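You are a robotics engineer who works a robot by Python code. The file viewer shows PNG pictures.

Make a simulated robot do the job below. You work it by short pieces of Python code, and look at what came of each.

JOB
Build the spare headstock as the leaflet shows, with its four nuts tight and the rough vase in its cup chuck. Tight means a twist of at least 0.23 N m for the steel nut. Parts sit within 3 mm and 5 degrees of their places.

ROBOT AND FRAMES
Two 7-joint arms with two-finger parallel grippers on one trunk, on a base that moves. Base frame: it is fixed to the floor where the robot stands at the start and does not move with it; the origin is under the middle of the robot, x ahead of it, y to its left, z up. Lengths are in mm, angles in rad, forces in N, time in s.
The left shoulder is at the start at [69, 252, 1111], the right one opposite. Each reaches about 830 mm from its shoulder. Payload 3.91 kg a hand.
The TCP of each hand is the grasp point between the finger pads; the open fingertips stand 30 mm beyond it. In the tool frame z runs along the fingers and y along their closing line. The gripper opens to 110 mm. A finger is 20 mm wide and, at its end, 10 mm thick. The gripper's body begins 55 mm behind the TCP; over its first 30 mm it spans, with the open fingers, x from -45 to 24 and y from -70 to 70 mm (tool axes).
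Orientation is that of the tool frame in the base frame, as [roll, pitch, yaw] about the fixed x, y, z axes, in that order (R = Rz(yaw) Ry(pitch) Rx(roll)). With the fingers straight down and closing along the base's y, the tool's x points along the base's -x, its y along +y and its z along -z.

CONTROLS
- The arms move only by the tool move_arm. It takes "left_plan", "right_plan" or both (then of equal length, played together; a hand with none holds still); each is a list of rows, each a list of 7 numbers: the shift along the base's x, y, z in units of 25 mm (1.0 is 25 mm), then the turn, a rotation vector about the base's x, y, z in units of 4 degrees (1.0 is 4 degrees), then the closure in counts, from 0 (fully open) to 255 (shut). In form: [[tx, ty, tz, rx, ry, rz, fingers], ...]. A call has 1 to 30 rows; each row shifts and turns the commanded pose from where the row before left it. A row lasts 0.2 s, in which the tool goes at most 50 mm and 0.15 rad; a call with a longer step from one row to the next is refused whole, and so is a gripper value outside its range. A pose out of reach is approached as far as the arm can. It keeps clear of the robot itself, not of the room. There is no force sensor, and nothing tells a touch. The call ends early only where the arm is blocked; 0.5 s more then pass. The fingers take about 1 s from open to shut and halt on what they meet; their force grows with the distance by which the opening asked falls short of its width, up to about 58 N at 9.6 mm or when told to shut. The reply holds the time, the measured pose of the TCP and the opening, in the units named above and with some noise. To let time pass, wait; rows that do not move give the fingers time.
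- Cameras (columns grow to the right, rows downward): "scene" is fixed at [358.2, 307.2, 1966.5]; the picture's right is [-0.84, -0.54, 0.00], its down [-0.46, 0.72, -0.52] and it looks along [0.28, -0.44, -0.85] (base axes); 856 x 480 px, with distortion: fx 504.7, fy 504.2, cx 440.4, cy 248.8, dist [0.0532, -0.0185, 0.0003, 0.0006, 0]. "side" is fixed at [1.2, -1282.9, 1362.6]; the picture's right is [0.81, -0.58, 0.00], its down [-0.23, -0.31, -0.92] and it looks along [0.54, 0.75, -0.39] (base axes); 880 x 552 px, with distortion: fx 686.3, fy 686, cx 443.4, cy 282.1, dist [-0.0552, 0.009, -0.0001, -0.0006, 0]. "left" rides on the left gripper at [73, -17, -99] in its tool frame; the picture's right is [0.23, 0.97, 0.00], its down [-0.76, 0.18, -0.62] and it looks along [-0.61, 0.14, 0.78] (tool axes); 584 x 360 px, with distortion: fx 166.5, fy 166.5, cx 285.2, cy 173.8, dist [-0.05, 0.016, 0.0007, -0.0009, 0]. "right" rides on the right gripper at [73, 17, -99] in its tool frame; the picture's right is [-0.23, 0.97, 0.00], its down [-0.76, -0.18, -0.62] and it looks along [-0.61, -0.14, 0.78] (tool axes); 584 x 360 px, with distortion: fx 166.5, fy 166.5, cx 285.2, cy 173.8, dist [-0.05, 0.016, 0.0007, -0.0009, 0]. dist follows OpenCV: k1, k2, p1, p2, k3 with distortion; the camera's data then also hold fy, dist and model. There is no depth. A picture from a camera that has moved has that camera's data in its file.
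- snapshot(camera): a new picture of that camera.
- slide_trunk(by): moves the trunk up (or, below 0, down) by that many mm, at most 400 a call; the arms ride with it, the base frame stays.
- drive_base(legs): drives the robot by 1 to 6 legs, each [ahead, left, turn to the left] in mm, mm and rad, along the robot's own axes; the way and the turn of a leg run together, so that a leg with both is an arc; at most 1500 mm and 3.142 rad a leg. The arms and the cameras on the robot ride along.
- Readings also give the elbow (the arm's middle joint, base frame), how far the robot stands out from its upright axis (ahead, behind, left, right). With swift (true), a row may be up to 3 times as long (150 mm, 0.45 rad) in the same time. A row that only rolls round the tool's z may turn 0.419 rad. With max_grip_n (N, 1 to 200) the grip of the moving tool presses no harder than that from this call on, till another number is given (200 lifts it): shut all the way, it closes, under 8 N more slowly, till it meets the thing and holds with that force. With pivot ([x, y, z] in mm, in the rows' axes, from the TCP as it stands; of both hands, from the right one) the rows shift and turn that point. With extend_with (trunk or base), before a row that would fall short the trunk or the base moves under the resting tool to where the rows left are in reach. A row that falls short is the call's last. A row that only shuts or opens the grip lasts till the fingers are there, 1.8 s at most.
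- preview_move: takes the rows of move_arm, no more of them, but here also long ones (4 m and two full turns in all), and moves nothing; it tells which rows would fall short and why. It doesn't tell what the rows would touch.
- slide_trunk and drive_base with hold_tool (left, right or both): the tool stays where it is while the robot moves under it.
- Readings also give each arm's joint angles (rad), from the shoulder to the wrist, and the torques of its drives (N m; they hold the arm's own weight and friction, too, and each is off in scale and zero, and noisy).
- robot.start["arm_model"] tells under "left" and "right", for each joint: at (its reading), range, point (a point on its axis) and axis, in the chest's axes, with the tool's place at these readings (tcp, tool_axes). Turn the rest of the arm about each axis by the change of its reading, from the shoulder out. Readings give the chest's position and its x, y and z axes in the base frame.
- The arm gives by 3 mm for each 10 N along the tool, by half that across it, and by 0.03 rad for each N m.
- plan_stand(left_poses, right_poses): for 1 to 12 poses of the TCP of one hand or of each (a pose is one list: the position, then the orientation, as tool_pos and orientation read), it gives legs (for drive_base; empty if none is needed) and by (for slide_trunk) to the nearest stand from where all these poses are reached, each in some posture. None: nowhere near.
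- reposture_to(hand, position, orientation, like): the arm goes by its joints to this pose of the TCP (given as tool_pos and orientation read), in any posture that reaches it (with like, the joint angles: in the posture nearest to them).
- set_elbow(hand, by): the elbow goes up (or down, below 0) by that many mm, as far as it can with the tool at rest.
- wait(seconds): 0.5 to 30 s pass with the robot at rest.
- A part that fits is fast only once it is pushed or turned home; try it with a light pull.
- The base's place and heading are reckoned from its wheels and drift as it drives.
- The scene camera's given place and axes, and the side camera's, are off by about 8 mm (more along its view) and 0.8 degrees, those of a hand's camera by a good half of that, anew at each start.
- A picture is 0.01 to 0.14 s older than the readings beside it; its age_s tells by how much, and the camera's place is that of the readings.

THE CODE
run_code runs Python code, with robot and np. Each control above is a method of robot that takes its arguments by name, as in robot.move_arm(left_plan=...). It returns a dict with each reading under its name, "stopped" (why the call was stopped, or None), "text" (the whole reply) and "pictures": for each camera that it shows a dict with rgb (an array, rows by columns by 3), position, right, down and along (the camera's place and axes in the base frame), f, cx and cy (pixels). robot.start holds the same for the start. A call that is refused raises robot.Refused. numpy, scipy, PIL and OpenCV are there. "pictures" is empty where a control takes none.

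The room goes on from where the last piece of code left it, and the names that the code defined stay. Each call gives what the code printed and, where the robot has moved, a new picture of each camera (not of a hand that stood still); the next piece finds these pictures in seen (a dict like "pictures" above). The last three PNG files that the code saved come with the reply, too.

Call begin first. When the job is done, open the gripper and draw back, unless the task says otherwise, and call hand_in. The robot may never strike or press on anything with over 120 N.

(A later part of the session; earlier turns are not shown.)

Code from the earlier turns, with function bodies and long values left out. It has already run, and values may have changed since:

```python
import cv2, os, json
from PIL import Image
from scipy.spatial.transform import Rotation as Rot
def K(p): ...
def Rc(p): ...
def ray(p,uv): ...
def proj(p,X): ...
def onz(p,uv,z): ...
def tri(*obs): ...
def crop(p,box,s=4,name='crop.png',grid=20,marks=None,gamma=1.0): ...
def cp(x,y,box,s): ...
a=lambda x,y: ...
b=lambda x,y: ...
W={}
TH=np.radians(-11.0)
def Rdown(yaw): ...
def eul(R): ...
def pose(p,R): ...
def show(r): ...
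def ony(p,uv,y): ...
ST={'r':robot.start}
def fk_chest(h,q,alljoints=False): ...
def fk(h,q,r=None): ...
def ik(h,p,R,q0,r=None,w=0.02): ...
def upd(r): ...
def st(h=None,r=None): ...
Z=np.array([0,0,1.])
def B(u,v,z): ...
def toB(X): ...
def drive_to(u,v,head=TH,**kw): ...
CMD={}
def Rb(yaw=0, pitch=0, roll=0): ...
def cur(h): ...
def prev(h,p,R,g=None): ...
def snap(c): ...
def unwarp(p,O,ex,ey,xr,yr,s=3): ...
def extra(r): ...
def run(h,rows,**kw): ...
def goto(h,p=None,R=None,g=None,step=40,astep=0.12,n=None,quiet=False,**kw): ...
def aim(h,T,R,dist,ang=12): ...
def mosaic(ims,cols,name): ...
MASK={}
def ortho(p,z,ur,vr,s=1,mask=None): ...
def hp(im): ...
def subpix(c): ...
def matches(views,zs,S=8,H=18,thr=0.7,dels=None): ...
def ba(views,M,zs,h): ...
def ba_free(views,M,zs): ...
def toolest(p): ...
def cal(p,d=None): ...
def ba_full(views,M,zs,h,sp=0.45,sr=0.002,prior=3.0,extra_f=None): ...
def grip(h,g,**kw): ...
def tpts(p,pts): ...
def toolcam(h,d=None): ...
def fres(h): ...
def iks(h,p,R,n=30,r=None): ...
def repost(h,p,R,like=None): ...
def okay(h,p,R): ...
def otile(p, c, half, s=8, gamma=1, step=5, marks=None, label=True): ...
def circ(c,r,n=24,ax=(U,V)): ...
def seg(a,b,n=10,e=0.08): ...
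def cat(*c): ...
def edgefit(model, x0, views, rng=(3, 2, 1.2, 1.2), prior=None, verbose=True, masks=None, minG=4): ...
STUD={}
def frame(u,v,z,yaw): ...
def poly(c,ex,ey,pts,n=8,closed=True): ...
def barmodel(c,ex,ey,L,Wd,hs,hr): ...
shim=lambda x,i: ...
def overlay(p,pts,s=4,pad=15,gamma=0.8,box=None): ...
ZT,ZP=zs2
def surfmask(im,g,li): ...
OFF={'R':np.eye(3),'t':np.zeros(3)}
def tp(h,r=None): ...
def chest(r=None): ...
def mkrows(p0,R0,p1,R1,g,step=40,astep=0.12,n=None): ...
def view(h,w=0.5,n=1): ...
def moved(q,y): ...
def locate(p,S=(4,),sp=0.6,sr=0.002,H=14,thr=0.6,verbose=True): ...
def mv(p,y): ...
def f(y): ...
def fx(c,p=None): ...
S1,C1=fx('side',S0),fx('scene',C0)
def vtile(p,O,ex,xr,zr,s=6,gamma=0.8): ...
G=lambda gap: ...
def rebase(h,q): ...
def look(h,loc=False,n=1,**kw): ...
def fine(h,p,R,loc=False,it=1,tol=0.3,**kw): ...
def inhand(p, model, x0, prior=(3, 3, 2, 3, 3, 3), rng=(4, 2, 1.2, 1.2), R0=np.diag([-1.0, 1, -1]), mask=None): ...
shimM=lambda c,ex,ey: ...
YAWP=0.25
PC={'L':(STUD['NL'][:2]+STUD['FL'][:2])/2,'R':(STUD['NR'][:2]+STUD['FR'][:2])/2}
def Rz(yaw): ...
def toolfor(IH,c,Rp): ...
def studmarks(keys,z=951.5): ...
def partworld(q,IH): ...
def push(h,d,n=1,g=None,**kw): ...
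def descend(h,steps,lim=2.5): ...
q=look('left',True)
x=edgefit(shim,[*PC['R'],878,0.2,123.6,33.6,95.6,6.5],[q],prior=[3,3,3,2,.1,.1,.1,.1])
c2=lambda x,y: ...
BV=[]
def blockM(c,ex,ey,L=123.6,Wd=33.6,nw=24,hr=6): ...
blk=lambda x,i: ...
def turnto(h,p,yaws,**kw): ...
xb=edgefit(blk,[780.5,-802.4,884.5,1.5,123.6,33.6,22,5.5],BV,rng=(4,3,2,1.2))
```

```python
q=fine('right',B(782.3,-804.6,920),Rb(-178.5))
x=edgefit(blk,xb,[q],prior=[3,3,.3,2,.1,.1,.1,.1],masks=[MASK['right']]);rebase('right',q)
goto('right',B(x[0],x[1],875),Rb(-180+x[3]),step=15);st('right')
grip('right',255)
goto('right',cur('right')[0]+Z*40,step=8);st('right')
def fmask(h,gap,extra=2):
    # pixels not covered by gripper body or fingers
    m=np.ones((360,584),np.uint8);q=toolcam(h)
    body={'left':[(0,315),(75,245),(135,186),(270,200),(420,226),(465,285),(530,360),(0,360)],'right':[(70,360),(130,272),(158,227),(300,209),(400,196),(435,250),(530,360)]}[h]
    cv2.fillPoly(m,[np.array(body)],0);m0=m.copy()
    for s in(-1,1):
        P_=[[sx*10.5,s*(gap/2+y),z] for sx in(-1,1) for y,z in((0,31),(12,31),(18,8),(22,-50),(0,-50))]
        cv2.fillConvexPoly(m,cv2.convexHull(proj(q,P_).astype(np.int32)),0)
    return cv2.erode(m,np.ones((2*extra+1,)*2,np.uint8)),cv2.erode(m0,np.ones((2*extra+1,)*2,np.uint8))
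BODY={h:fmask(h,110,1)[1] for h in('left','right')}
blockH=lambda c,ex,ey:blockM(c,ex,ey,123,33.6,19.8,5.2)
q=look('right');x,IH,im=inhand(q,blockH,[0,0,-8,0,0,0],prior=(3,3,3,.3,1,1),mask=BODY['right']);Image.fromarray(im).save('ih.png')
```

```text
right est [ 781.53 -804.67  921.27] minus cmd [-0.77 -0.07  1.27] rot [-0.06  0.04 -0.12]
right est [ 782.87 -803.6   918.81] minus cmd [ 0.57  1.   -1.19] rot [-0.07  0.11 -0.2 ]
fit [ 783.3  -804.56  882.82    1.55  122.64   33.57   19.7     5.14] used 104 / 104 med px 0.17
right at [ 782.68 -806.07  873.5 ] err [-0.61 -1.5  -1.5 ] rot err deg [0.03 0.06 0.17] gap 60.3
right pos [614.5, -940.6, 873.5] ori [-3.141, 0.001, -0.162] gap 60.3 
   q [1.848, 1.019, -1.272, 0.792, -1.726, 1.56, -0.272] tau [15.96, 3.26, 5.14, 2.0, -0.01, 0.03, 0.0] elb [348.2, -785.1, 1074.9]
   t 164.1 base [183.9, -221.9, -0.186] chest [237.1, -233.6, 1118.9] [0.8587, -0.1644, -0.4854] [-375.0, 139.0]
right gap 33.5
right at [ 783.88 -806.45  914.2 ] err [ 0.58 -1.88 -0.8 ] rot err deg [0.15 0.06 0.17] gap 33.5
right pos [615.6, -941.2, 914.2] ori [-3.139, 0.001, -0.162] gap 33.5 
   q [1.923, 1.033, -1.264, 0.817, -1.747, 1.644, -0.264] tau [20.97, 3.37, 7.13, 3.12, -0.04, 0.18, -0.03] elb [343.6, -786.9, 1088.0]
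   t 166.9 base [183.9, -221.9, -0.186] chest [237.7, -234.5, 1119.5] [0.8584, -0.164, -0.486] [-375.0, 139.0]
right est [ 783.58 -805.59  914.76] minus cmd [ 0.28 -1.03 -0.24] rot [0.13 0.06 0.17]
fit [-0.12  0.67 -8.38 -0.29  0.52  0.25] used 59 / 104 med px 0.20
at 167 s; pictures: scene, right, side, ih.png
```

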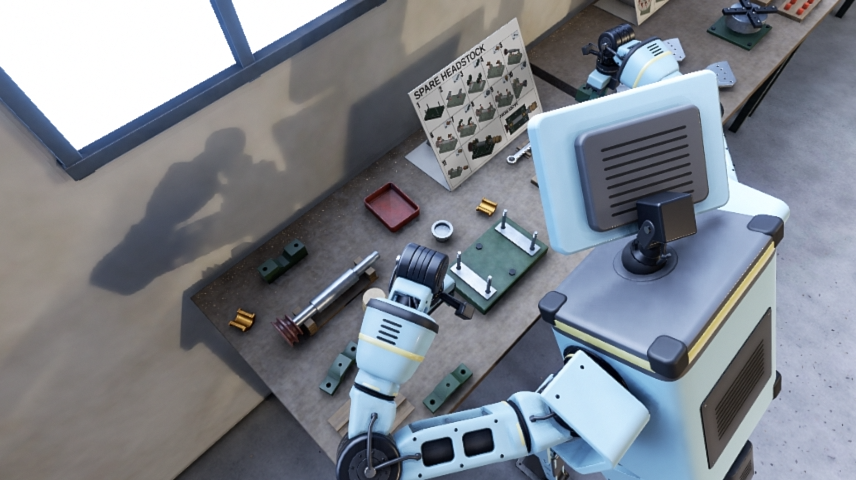

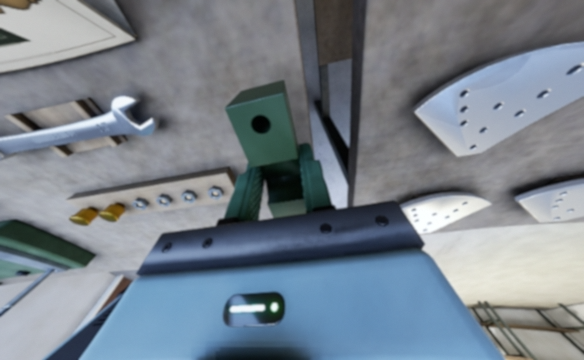

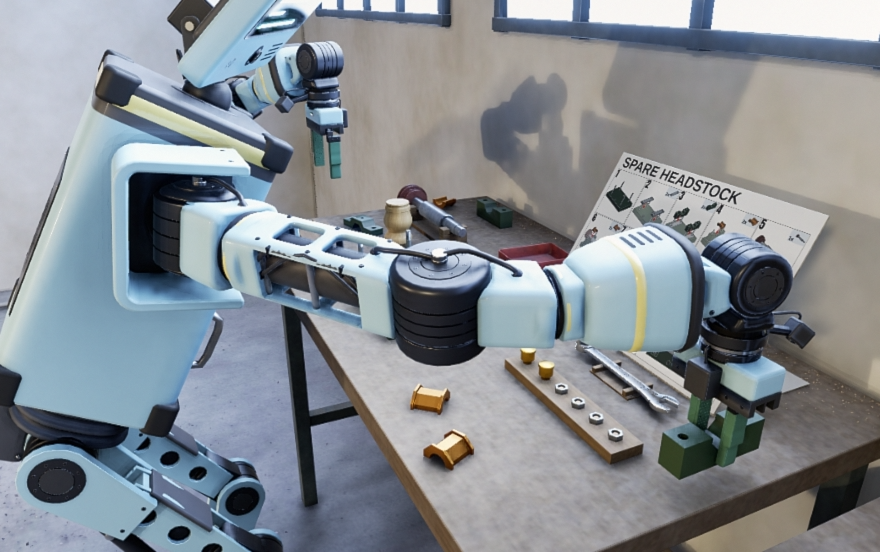

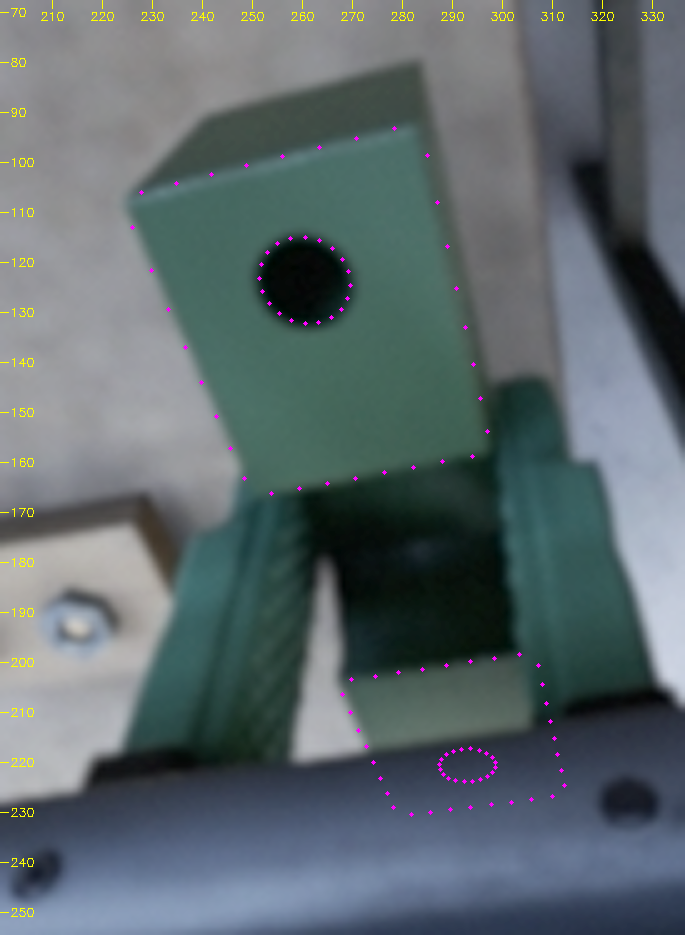

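```python
goto('right',B(740,-780,1020),step=20)
goto('right',B(650,-550,1030),Rb(-180),step=25)
p,R=toolfor((IH[0],np.diag([-1.,1,-1])),B(*PC['R'],951.5+42+4),Rz(YAWP+180))
goto('right',p+Z*30,R,step=25)
q=look('right',True,n=2);rebase('right',q);x,IH,im=inhand(q,blockH,x,prior=(3,3,3,.3,1,1),mask=BODY['right'],rng=(3,2,1.2))
p,R=toolfor((IH[0],np.diag([-1.,1,-1])),B(*PC['R'],951.5+42+4),Rz(YAWP+180))
q=fine('right',p,R,loc=True,it=1)
x,IH,im=inhand(q,blockH,x,prior=(3,3,3,.3,1,1),mask=BODY['right'],rng=(3,2,1.2));Image.fromarray(im).save('ih.png')
def holes(q,IH,dz,keys):
    c,Rp=partworld(q,IH);c=c-Rp[:,2]*dz;hs=sorted([toB(c+s*Rp[:,0]*47.8) for s in(-1,1)],key=lambda a:a[0])
    for hh,k in zip(hs,keys): print(k,'hole bottom',hh,'minus stud',hh-STUD[k][:3])
    print('part tilt',toB(Rp[:,2])*57.3)
holes(q,IH,42,('NR','FR'))
```

```text
right at [ 739.71 -781.01 1020.1 ] err [-0.29 -1.01  0.1 ] rot err deg [0.15 0.06 0.17] gap 33.5
right at [ 650.22 -550.14 1029.6 ] err [ 0.22 -0.14 -0.4 ] rot err deg [0.09 0.06 0.11] gap 33.5
right at [ 647.39 -275.13 1019.7 ] err [-0.68 -1.54  0.58] rot err deg [ 0.09 -0.23  0.38] gap 33.5
locate n 145 med px 0.10 shift [0.21 0.42 0.11] rot [ 0.13 -0.1  -0.11] -> tool [ 647.19 -274.14 1019.6 ]
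right est [ 647.19 -274.14 1019.6 ] minus cmd [-0.87 -0.55  0.48] rot [ 0.25 -0.3   0.29]
fit [ 1.    1.26 -9.13 -0.22  3.37  0.49] used 55 / 104 med px 0.20
locate n 143 med px 0.11 shift [ 0.05 -0.09 -0.3 ] rot [ 0.19 -0.15 -0.09] -> tool [ 648.03 -274.45  987.75]
right est [ 648.03 -274.45  987.75] minus cmd [ 1.09 -1.44 -0.62] rot [-0.09  0.13 -0.22]
locate n 145 med px 0.12 shift [ 0.6  -0.23 -0.65] rot [ 0.2  -0.13 -0.03] -> tool [ 646.85 -272.9   988.43]
right est [ 646.85 -272.9   988.43] minus cmd [-0.09  0.1   0.06] rot [-0.12  0.07 -0.2 ]
fit [  1.72   1.52 -10.12   0.1    4.88   0.76] used 53 / 104 med px 0.29
NR hole bottom [ 604.48 -273.85  952.69] minus stud [4.22 0.83 1.64]
FR hole bottom [ 699.73 -275.02  960.7 ] minus stud [ 4.09 -1.18  8.56]
part tilt [-4.8   0.05 57.1 ]
at 178 s; pictures: scene, right, side, ih.png
```

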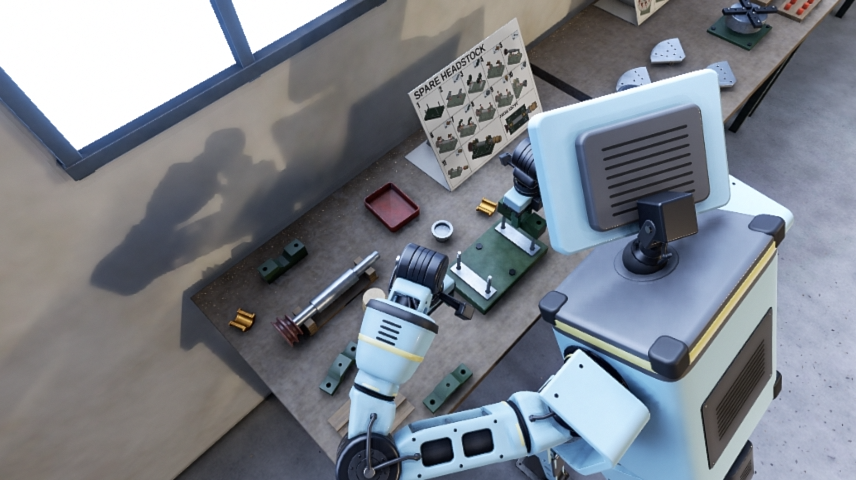

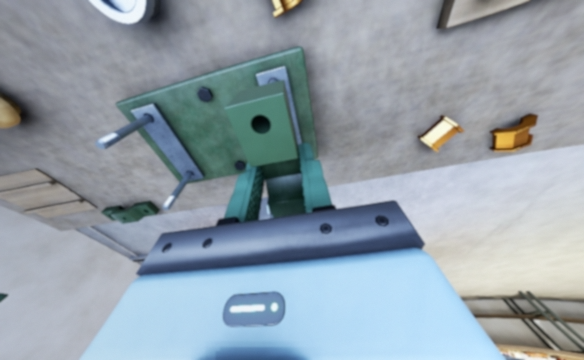

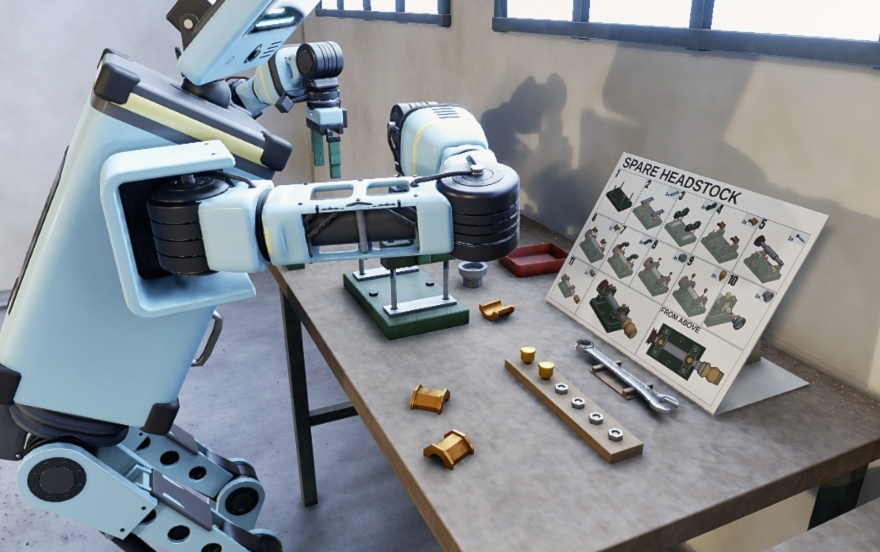

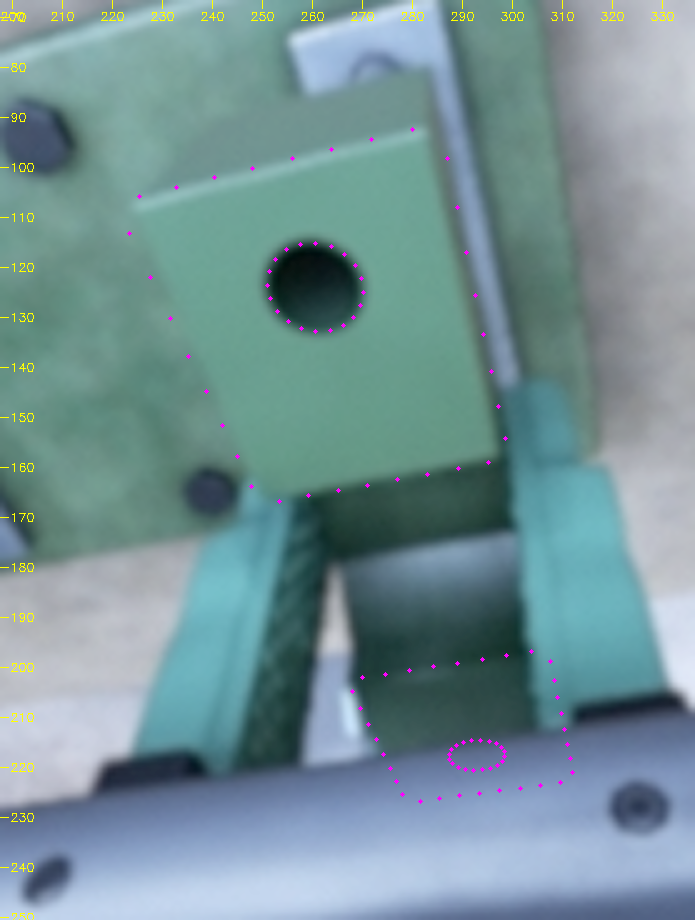

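```python
holeH=lambda c,ex,ey:circ(c+ex*47.8,5.4,32,(ex,ey))
def holeonly(q,z,r=5.4,x0=(47.8,0)):
    h=q['cam'];t=toolcam(h);t['rgb']=q['rgb'];t['hand']='done'
    return edgefit(lambda x,i:circ(np.array([x[0],x[1],z]),x[2],32,(np.array([1.,0,0]),np.array([0,1.,0]))),[*x0,r],[t],rng=(2,1.2,1))
hx=holeonly(q,-8.4)
IH=(np.array([hx[0]-47.8,hx[1]*0.7,-8.4]),np.diag([-1.,1,-1]))
holes(q,IH,42,('NR','FR'))
p,R=toolfor(IH,B(*PC['R'],951.5+42+2),Rz(YAWP+180))
rebase('right',q);q=fine('right',p,R,loc=True,it=2);holes(q,IH,42,('NR','FR'))
```

```text
fit [47.26  0.61  5.54] used 32 / 32 med px 0.02
NR hole bottom [ 598.47 -273.44  954.89] minus stud [-1.78  1.24  3.84]
FR hole bottom [ 694.07 -273.35  954.77] minus stud [-1.57  0.49  2.63]
part tilt [ 0.07  0.12 57.3 ]
locate n 143 med px 0.12 shift [-0.57  0.43  0.52] rot [ 0.19 -0.1  -0.07] -> tool [ 647.95 -273.83  987.06]
right est [ 647.95 -273.83  987.06] minus cmd [-0.53  0.01 -0.04] rot [ 0.22 -0.27  0.3 ]
locate n 141 med px 0.11 shift [ 0.29 -0.09 -0.01] rot [ 0.2  -0.12 -0.07] -> tool [ 648.46 -273.74  986.8 ]
right est [ 648.46 -273.74  986.8 ] minus cmd [-0.03  0.09 -0.3 ] rot [-0.11  0.13 -0.18]
locate n 143 med px 0.12 shift [-0.44  0.4  -0.41] rot [ 0.19 -0.1  -0.12] -> tool [ 648.91 -273.31  987.29]
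right est [ 648.91 -273.31  987.29] minus cmd [0.42 0.52 0.19] rot [0.09 0.01 0.18]
NR hole bottom [ 600.56 -274.05  953.7 ] minus stud [0.31 0.63 2.65]
FR hole bottom [ 696.16 -273.33  953.69] minus stud [0.52 0.51 1.54]
part tilt [ 0.01 -0.09 57.3 ]
at 181 s; pictures: scene, side
```

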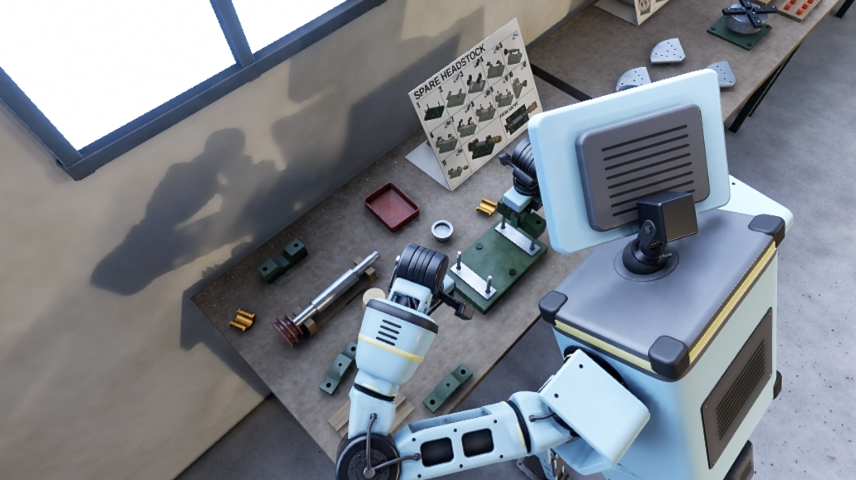

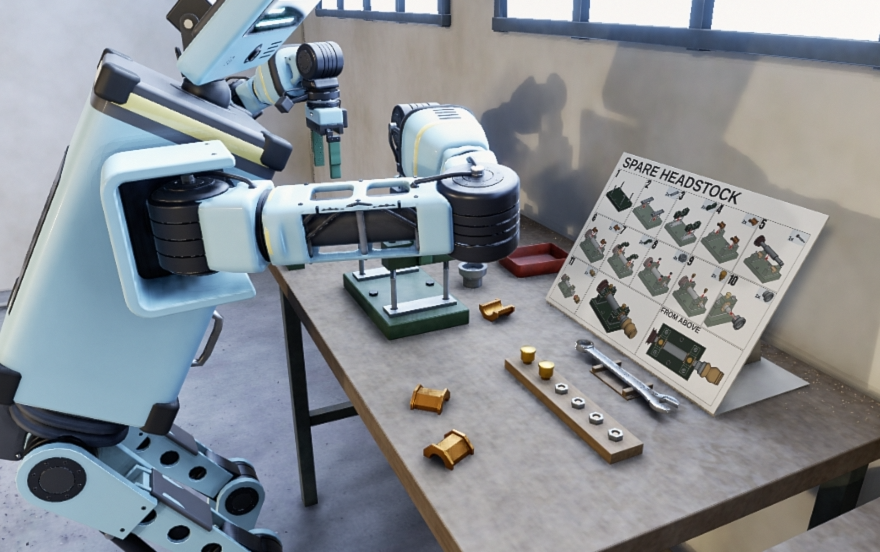

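```python
push('right',B(-.3,-.3,-1))
ok=descend('right',[3,3,4,8],lim=2.2)
q=look('right',True);holes(q,IH,42,('NR','FR'));holeonly(q,-8.4)
```

```text
at [ 648.51 -274.09  987.4 ] lag [0.33 0.04 1.3 ] rot [-0.09  0.11  0.32] gap 33.5 tau [19.88, -0.66, 9.72, 0.31, -0.13, 0.06, 0.01]
 at [ 648.22 -274.15  982.6 ] lag [ 0.03 -0.02 -0.5 ] rot [-0.09  0.11  0.32] gap 33.5 tau [20.28, -0.17, 10.21, 0.43, -0.11, 0.08, 0.0]
 at [ 647.88 -274.52  979.8 ] lag [-0.3  -0.39 -0.3 ] rot [-0.09  0.11  0.32] gap 33.5 tau [19.96, -0.28, 9.84, -0.06, -0.05, 0.12, -0.05]
 at [ 647.88 -275.03  975.9 ] lag [-0.31 -0.9  -0.2 ] rot [-0.09  0.34  0.21] gap 33.5 tau [20.6, -0.19, 9.85, 0.44, -0.11, 0.09, 0.0]
 at [ 649.04 -275.21  968.6 ] lag [ 0.85 -1.08  0.5 ] rot [-0.09  0.23  0.21] gap 33.5 tau [19.98, -0.85, 9.95, 0.18, 0.04, 0.17, -0.12]
locate n 133 med px 0.10 shift [ 0.08  0.34 -0.23] rot [ 0.27 -0.11 -0.06] -> tool [ 648.62 -273.66  968.52]
right est [ 648.62 -273.66  968.52] minus cmd [0.43 0.47 0.42] rot [0.12 0.07 0.16]
NR hole bottom [ 600.24 -274.36  934.98] minus stud [ -0.02   0.32 -16.06]
FR hole bottom [ 695.84 -273.68  934.86] minus stud [  0.19   0.16 -17.28]
part tilt [ 0.07 -0.12 57.3 ]
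fit [47.29  0.6   5.58] used 32 / 32 med px 0.00
at 185 s; pictures: scene, right, side
```

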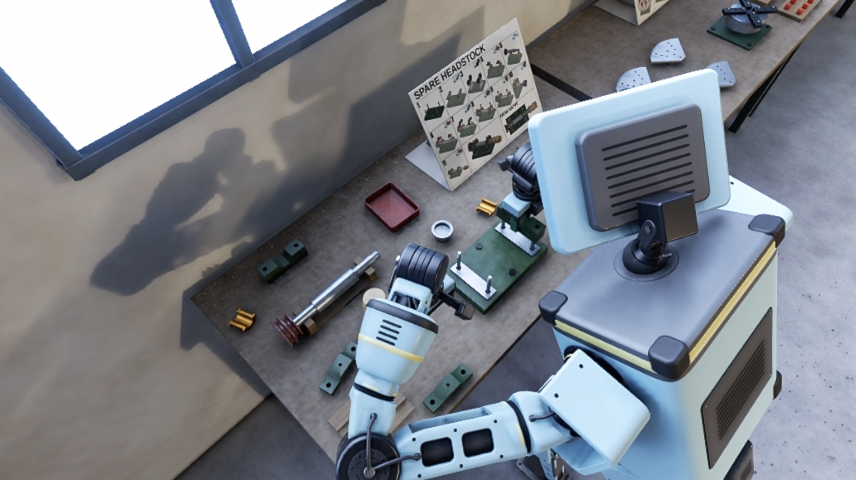

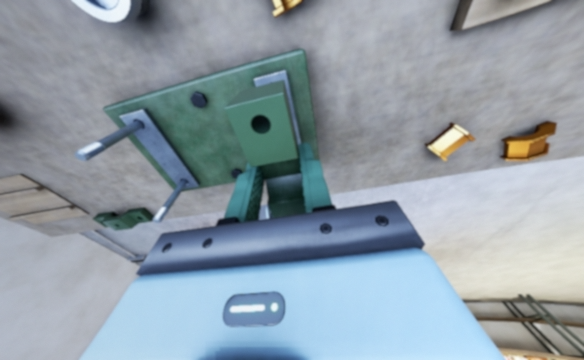

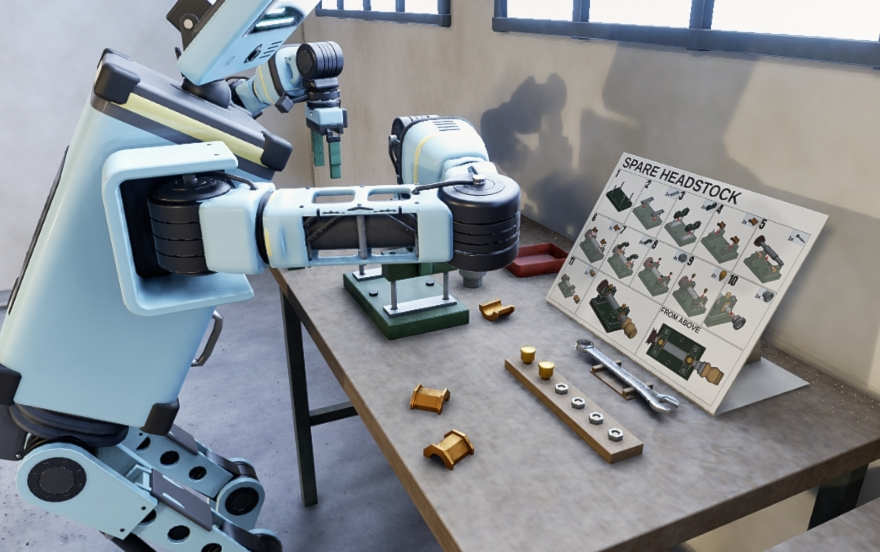

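```python
ok=descend('right',[15,15,15,8,3,2],lim=2.5)
q=look('right',True);holes(q,IH,42,('NR','FR'))
if ok or tp('right')[0][2]<914:
    grip('right',G(60));goto('right',cur('right')[0]+Z*100)
    q=look('right',True)
    Image.fromarray(overlay(q,blk([*PC['R'],920.3,.25,123,33.6,19.8,5.5],0)[0],5,40)).save('ih.png')
```

```text
at [ 648.06 -274.9   952.  ] lag [-0.13 -0.76 -1.1 ] rot [-0.09  0.23  0.21] gap 33.5 tau [20.0, 0.28, 10.2, 0.89, 0.01, 0.02, -0.06]
 at [ 649.63 -274.59  939.  ] lag [ 1.44 -0.46  0.9 ] rot [-0.09  0.23  0.21] gap 33.5 tau [20.52, 0.11, 10.17, 0.76, 0.05, 0.18, -0.06]
 at [ 648.56 -272.76  923.8 ] lag [0.37 1.37 0.7 ] rot [-0.09  0.23  0.09] gap 33.5 tau [20.13, -0.37, 10.33, 1.4, 0.1, 0.01, -0.1]
 at [ 647.69 -274.56  916.3 ] lag [-0.5  -0.43  1.2 ] rot [0.03 0.23 0.21] gap 33.5 tau [19.92, 0.04, 10.12, 1.8, -0.07, 0.12, -0.05]
 at [ 648.55 -275.31  912.2 ] lag [ 0.36 -1.18  0.1 ] rot [-0.09  0.23  0.21] gap 33.5 tau [20.28, 0.1, 9.88, 1.68, -0.16, 0.06, -0.04]
 at [ 648.39 -275.03  912.1 ] lag [ 0.2 -0.9  2. ] rot [0.03 0.23 0.21] gap 33.5 tau [17.2, -0.88, 8.31, 1.58, 0.09, -0.2, -0.05]
locate n 75 med px 0.13 shift [0.02 0.95 0.5 ] rot [ 0.07 -0.09 -0.06] -> tool [ 648.   -273.43  912.46]
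right est [ 648.   -273.43  912.46] minus cmd [-0.19  0.71  2.36] rot [ 0.19 -0.01  0.19]
NR hole bottom [ 599.67 -274.11  878.85] minus stud [ -0.58   0.57 -72.2 ]
FR hole bottom [ 695.27 -273.38  878.87] minus stud [ -0.38   0.47 -73.27]
part tilt [-0.01 -0.19 57.3 ]
right gap 60.0
right at [ 648.84 -274.74 1010.3 ] err [ 0.66 -0.61  0.2 ] rot err deg [0.15 0.06 0.26] gap 60.0
locate n 176 med px 0.09 shift [ 0.11  0.01 -0.33] rot [ 0.18 -0.1  -0.07] -> tool [ 648.29 -274.39 1009.79]
right est [ 648.29 -274.39 1009.79] minus cmd [ 0.1  -0.26 -0.31] rot [ 0.27 -0.02  0.16]
at 191 s; pictures: scene, right, side, ih.png
```

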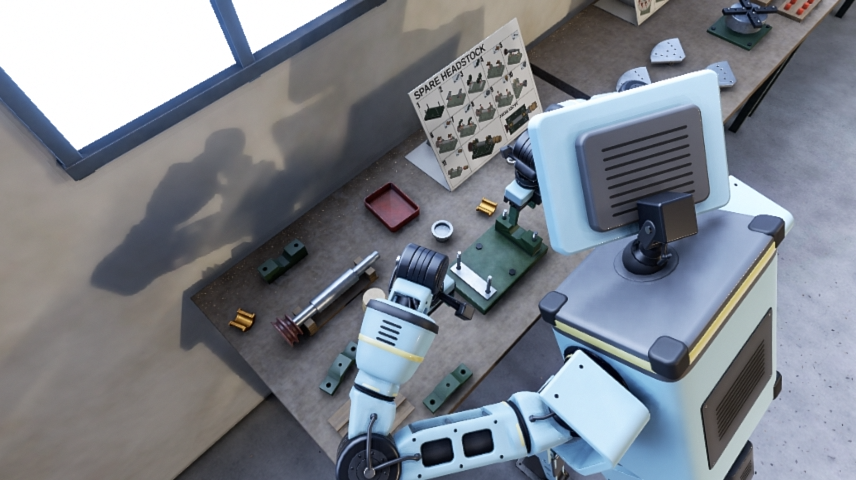

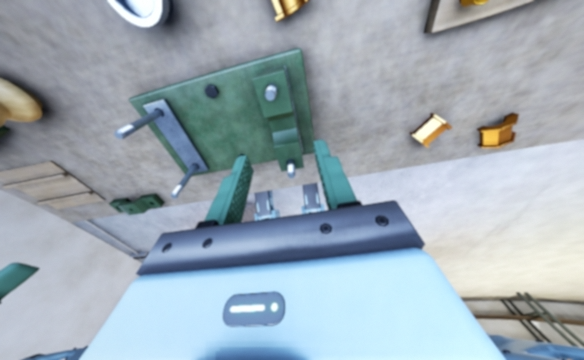

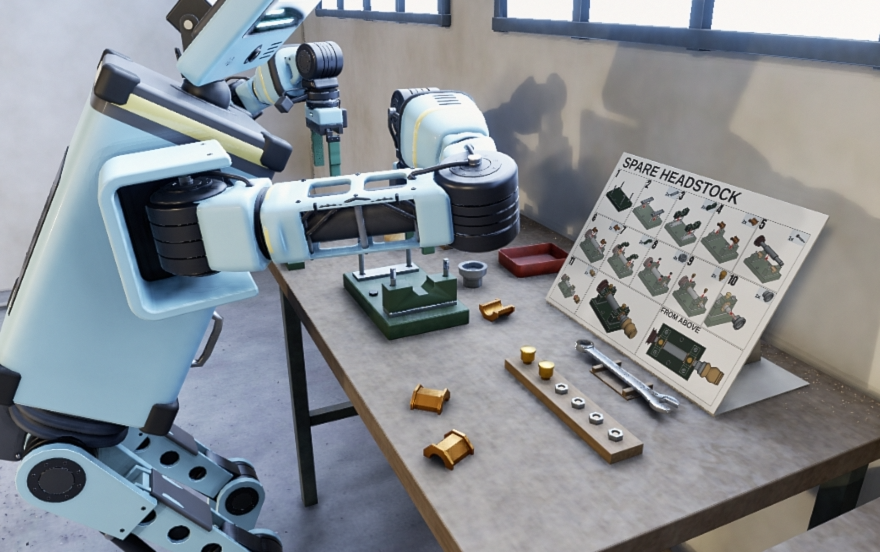

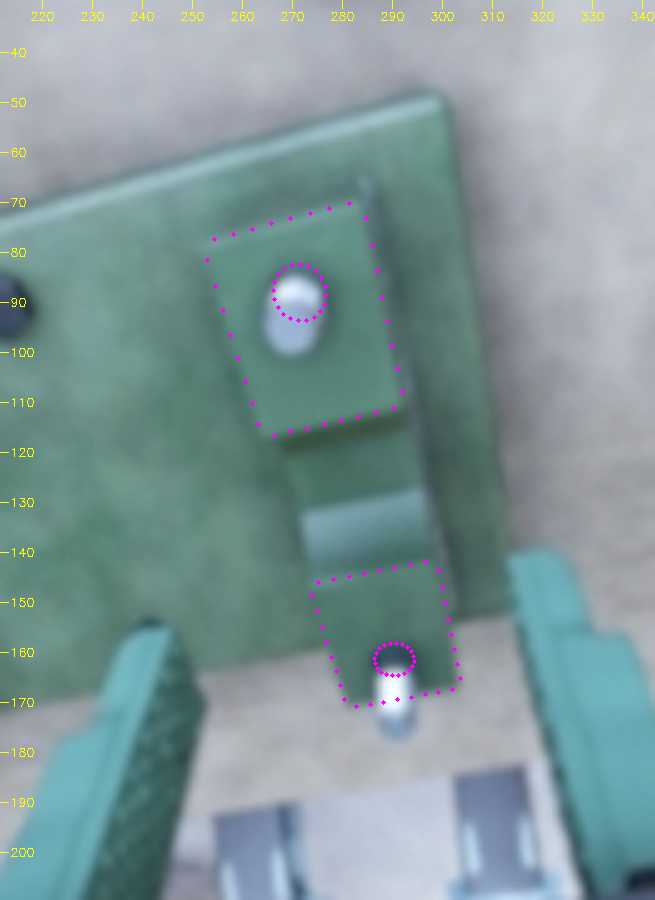

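```python
def drive_to(u,v,head,order='turn_last'):
    # world target -> reported frame
    x,y,h=ST['r']['robot x, y, heading'];T=OFF['R'].T@(B(u,v,0)-OFF['t']);head=TH+np.radians(head)-np.arctan2(OFF['R'][1,0],OFF['R'][0,0])
    dh=head-h;d=np.array([T[0]-x,T[1]-y]);turn=[[0.,0.,float(dh)]] if abs(dh)>0.02 else []
    hh=h if order=='turn_last' else head
    leg=[[float(d[0]*np.cos(hh)+d[1]*np.sin(hh)),float(-d[0]*np.sin(hh)+d[1]*np.cos(hh)),0.]]
    legs=leg+turn if order=='turn_last' else turn+leg;print(legs)
    r=upd(robot.drive_base(legs=legs));print(extra(r));CMD.clear();return r
def reloc(h,S=(25,6,4)):
    p=view(h,n=2);q0=cal(p);q=locate(p,S=S,sp=15,sr=0.03)
    t0,R0=q0['tool'];t1,R1=q['tool'];yaw=Rot.from_matrix(R1@R0.T).as_rotvec()[2]
    Rr=Rot.from_euler('z',yaw).as_matrix();d=t1-Rr@t0;d[2]=0
    OFF['R']=Rr@OFF['R'];OFF['t']=Rr@OFF['t']+d
    for k in list(CMD): CMD[k]=(Rr@CMD[k][0]+d,Rr@CMD[k][1])
    print('OFF yaw',np.degrees(np.arctan2(OFF['R'][1,0],OFF['R'][0,0])),OFF['t']);return q
goto('right',B(640,-400,1100),Rb(-120),g=0);goto('right',B(560,-560,1100),Rb(-60))
goto('left',B(600,20,1090),Rb(0))
r=drive_to(270,0,-30);st()
```

```text
right at [ 639.5  -400.13 1101.2 ] err [-0.5  -0.13  1.2 ] rot err deg [-0.14 -0.02  0.5 ] gap 109.5
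right at [ 558.49 -561.96 1099.8 ] err [-1.51 -1.96 -0.2 ] rot err deg [ 0.05 -0.08  0.21] gap 109.5
left at [ 600.4    17.99 1089.2 ] err [ 0.4  -2.01 -0.8 ] rot err deg [ 0.21 -0.4   0.08] gap 110.2
[[48.31105731288967, 182.56461366875826, 0.0], [0.0, 0.0, -0.5295849933176751]]
[]
left pos [682.3, -148.6, 1089.6] ori [3.14, 0.005, 2.427] gap 110.2 
   q [2.374, 0.864, -1.342, 2.178, 1.998, -1.824, 1.391] tau [13.56, -0.39, 7.15, -2.56, 0.05, 0.17, -0.02] elb [808.1, 119.4, 1191.0]
right pos [271.9, -559.1, 1101.1] ori [3.139, 0.001, 1.377] gap 109.5 
   q [2.414, 1.412, -1.299, 2.211, -1.134, 2.009, -1.185] tau [8.53, -4.73, 4.97, -1.34, -0.05, 0.17, -0.02] elb [-1.6, -587.3, 1149.6]
   t 200.4 base [266.5, -60.9, -0.714] chest [306.9, -90.1, 1123.2] [0.6632, -0.5735, -0.481] [-378.0, 137.0]
at 200 s; pictures: scene, right, left, side
```

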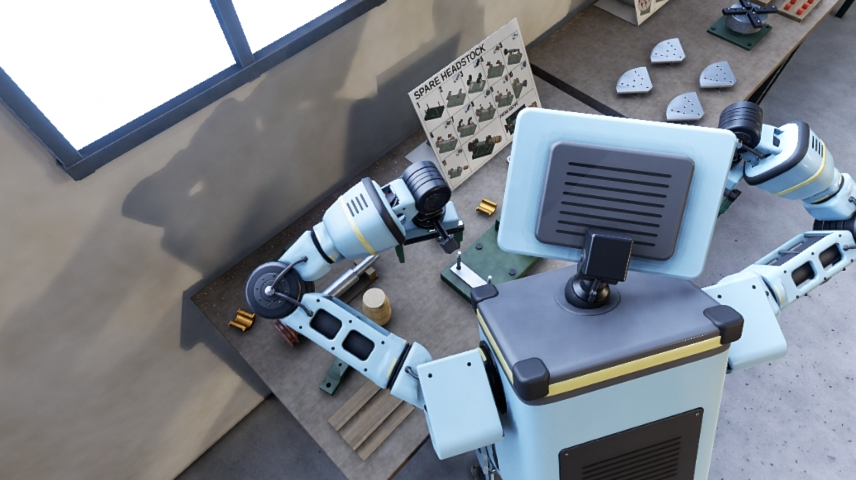

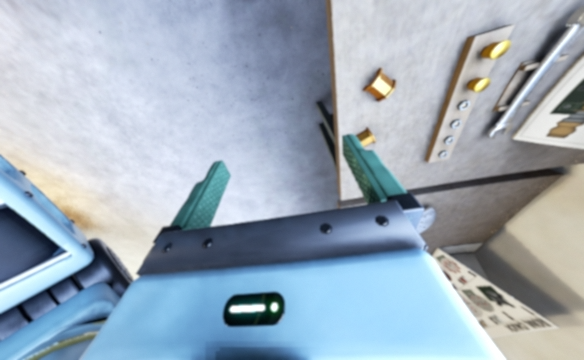

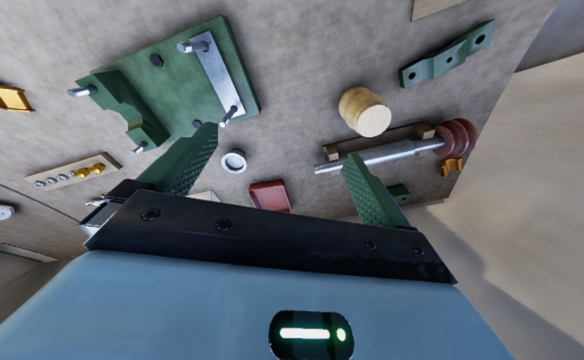

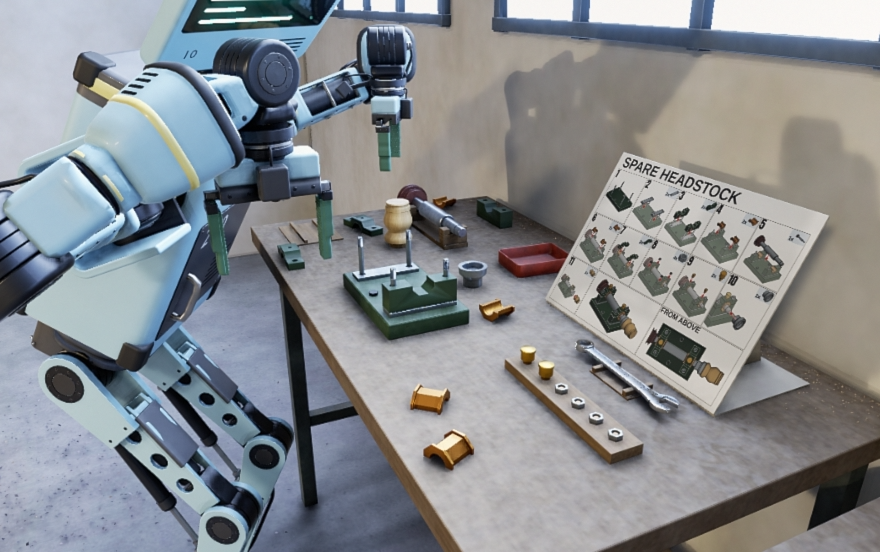

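```python
goto('left',B(660,-120,1040),Rb(-30));q=reloc('left');rebase('left',q)
print('far edge',toB(onz(C1,(191,298),ZT)),toB(onz(C1,(350,176),ZT)),toB(onz(S1,(485,196),ZT)),toB(onz(S1,(878,396),ZT)))
goto('left',B(860,60,1050),Rb(-90))
FVW=[view('left')]
for p,R in [(B(960,160,1010),Rb(-90)),(B(1030,160,990),Rb(-90))]:
    if okay('left',p,R): goto('left',p,R);FVW.append(view('left'))
xb=edgefit(blk,[1037.2,182.8,882.8,90.4,123,33.6,19.8,5.5],FVW[1:],rng=(4,3,2,1.2),masks=[fmask('left',110)[0]]*2)
mosaic([overlay(p,blk(xb,0)[0],4,20) for p in FVW[1:]],2,'blk.png');st('left')
```

```text
left at [ 658.9  -119.98 1040.3 ] err [-1.1   0.02  0.3 ] rot err deg [-0.06 -0.29  0.06] gap 110.2
locate n 204 med px 0.07 shift [-0.14  3.3  -0.05] rot [-0.09  0.05 -0.09] -> tool [ 659.1  -116.9  1039.77]
OFF yaw -0.09408812558832874 [0.9  4.29 0.  ]
far edge [1124.97  398.25  840.74] [1141.36 -127.56  840.74] [1123.83  392.13  840.74] [1148.54 -767.57  840.74]
left at [ 858.9    60.79 1049.1 ] err [-1.1   0.79 -0.9 ] rot err deg [ 0.17 -0.15  0.09] gap 110.2
left at [ 960.72  160.77 1009.7 ] err [ 0.72  0.77 -0.3 ] rot err deg [-0.11 -0.32 -0.03] gap 110.2
left at [1029.22  159.91  988.9 ] err [-0.78 -0.09 -1.1 ] rot err deg [-0.17  0.03  0.03] gap 110.2
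fit [1039.04  182.84  883.1    90.09  122.74   33.19   20.01    5.58] used 207 / 208 med px 0.09
left pos [1040.0, -42.1, 989.0] ori [3.137, 0.001, 1.381] gap 110.2 
   q [2.073, 1.004, -1.346, 1.117, 1.47, -1.77, -0.946] tau [17.31, 1.33, 7.57, 1.3, 0.1, 0.13, 0.01] elb [814.5, 158.6, 1122.7]
   t 208.7 base [266.5, -60.9, -0.712] chest [307.0, -89.4, 1124.4] [0.6637, -0.5732, -0.4806] [-375.0, 139.0]
at 209 s; pictures: scene, left, side, blk.png
```

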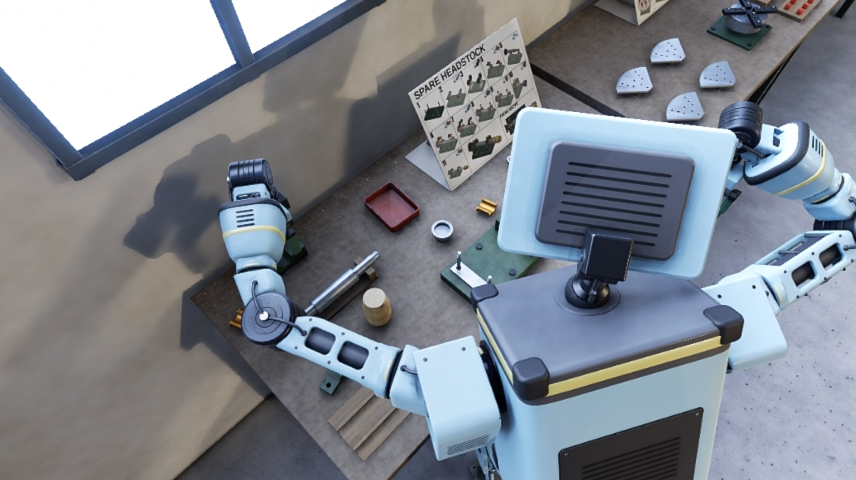

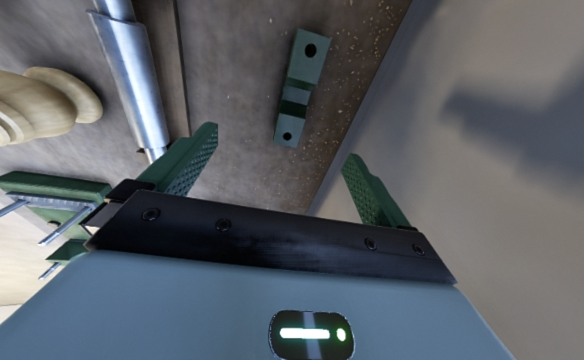

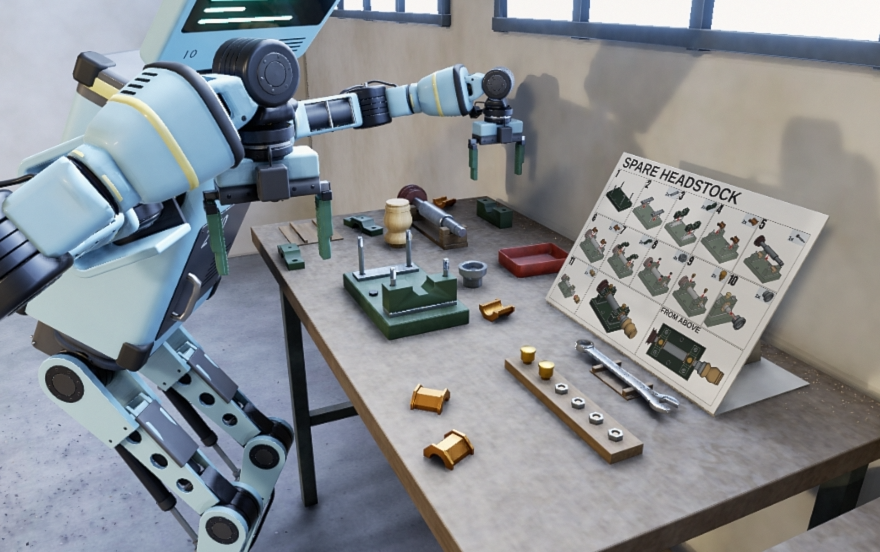

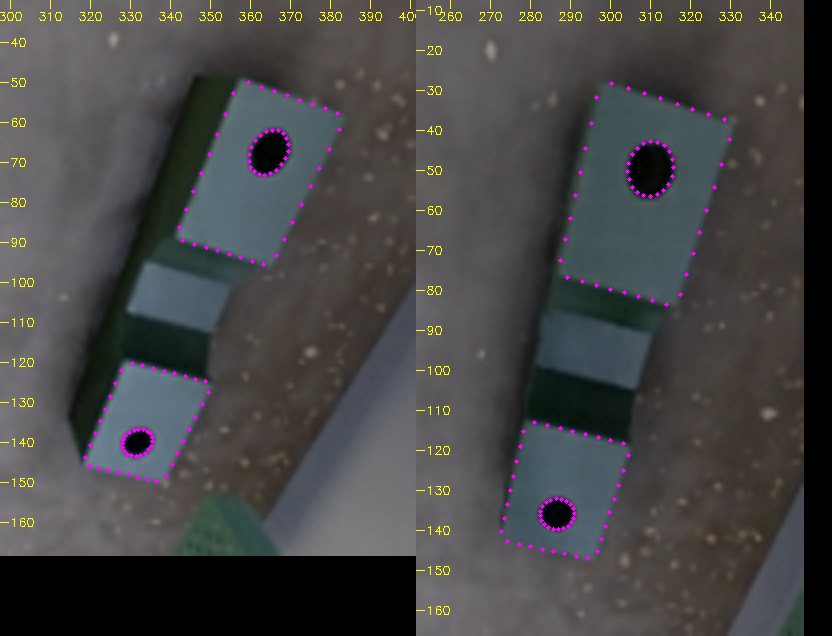

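```python
grip('left',G(60))
q=fine('left',B(1039,182.8,925),Rb(-89.9))
x=edgefit(blk,xb,[q],prior=[3,3,.3,2,.1,.1,.1,.1],masks=[fmask('left',60)[0]]);rebase('left',q)
goto('left',B(x[0],x[1],875),Rb(-180+x[3]),step=15)
grip('left',255)
goto('left',cur('left')[0]+Z*40,step=8);st('left')
blockH=lambda c,ex,ey:blockM(c,ex,ey,122.8,33.3,20,5.6)
q=look('left');x,IH,im=inhand(q,blockH,[0,0,-8,0,0,0],prior=(3,3,3,.3,1,1),mask=BODY['left']);Image.fromarray(im).save('ih.png')
hx=holeonly(q,x[2],5.6)
```

```text
left gap 60.1
left est [1040.28  184.34  924.79] minus cmd [ 1.28  1.54 -0.21] rot [-0.07 -0.28 -0.08]
left est [1038.99  182.6   925.3 ] minus cmd [-0.01 -0.2   0.3 ] rot [-0.1  -0.25 -0.11]
fit [1039.36  182.78  882.82   90.15  122.64   33.3    19.97    5.73] used 104 / 104 med px 0.17
left at [1039.82  181.    875.7 ] err [ 0.46 -1.78  0.7 ] rot err deg [ 0.34  0.09 -0.11] gap 60.1
left gap 33.9
left at [1039.27  182.82  915.  ] err [-0.09  0.05  0.  ] rot err deg [-0.06  0.38  0.17] gap 33.9
left pos [1054.2, -21.4, 915.0] ori [-3.135, 0.001, 1.386] gap 33.9 
   q [1.96, 1.03, -1.381, 1.079, 1.48, -1.625, -1.004] tau [21.88, 3.14, 10.85, 1.31, 0.12, 0.06, -0.02] elb [809.2, 167.0, 1094.7]
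   t 215.7 base [266.5, -60.9, -0.712] chest [307.9, -90.2, 1120.0] [0.6615, -0.5716, -0.4855] [-375.0, 139.0]
left est [1039.21  182.25  914.4 ] minus cmd [-0.16 -0.53 -0.6 ] rot [-0.11  0.47  0.17]
fit [ 2.24 -0.66 -7.99 -0.07  1.35  0.19] used 59 / 104 med px 0.16
fit [49.64 -0.27  5.79] used 32 / 32 med px 0.05
at 216 s; pictures: scene, left, side, ih.png
```

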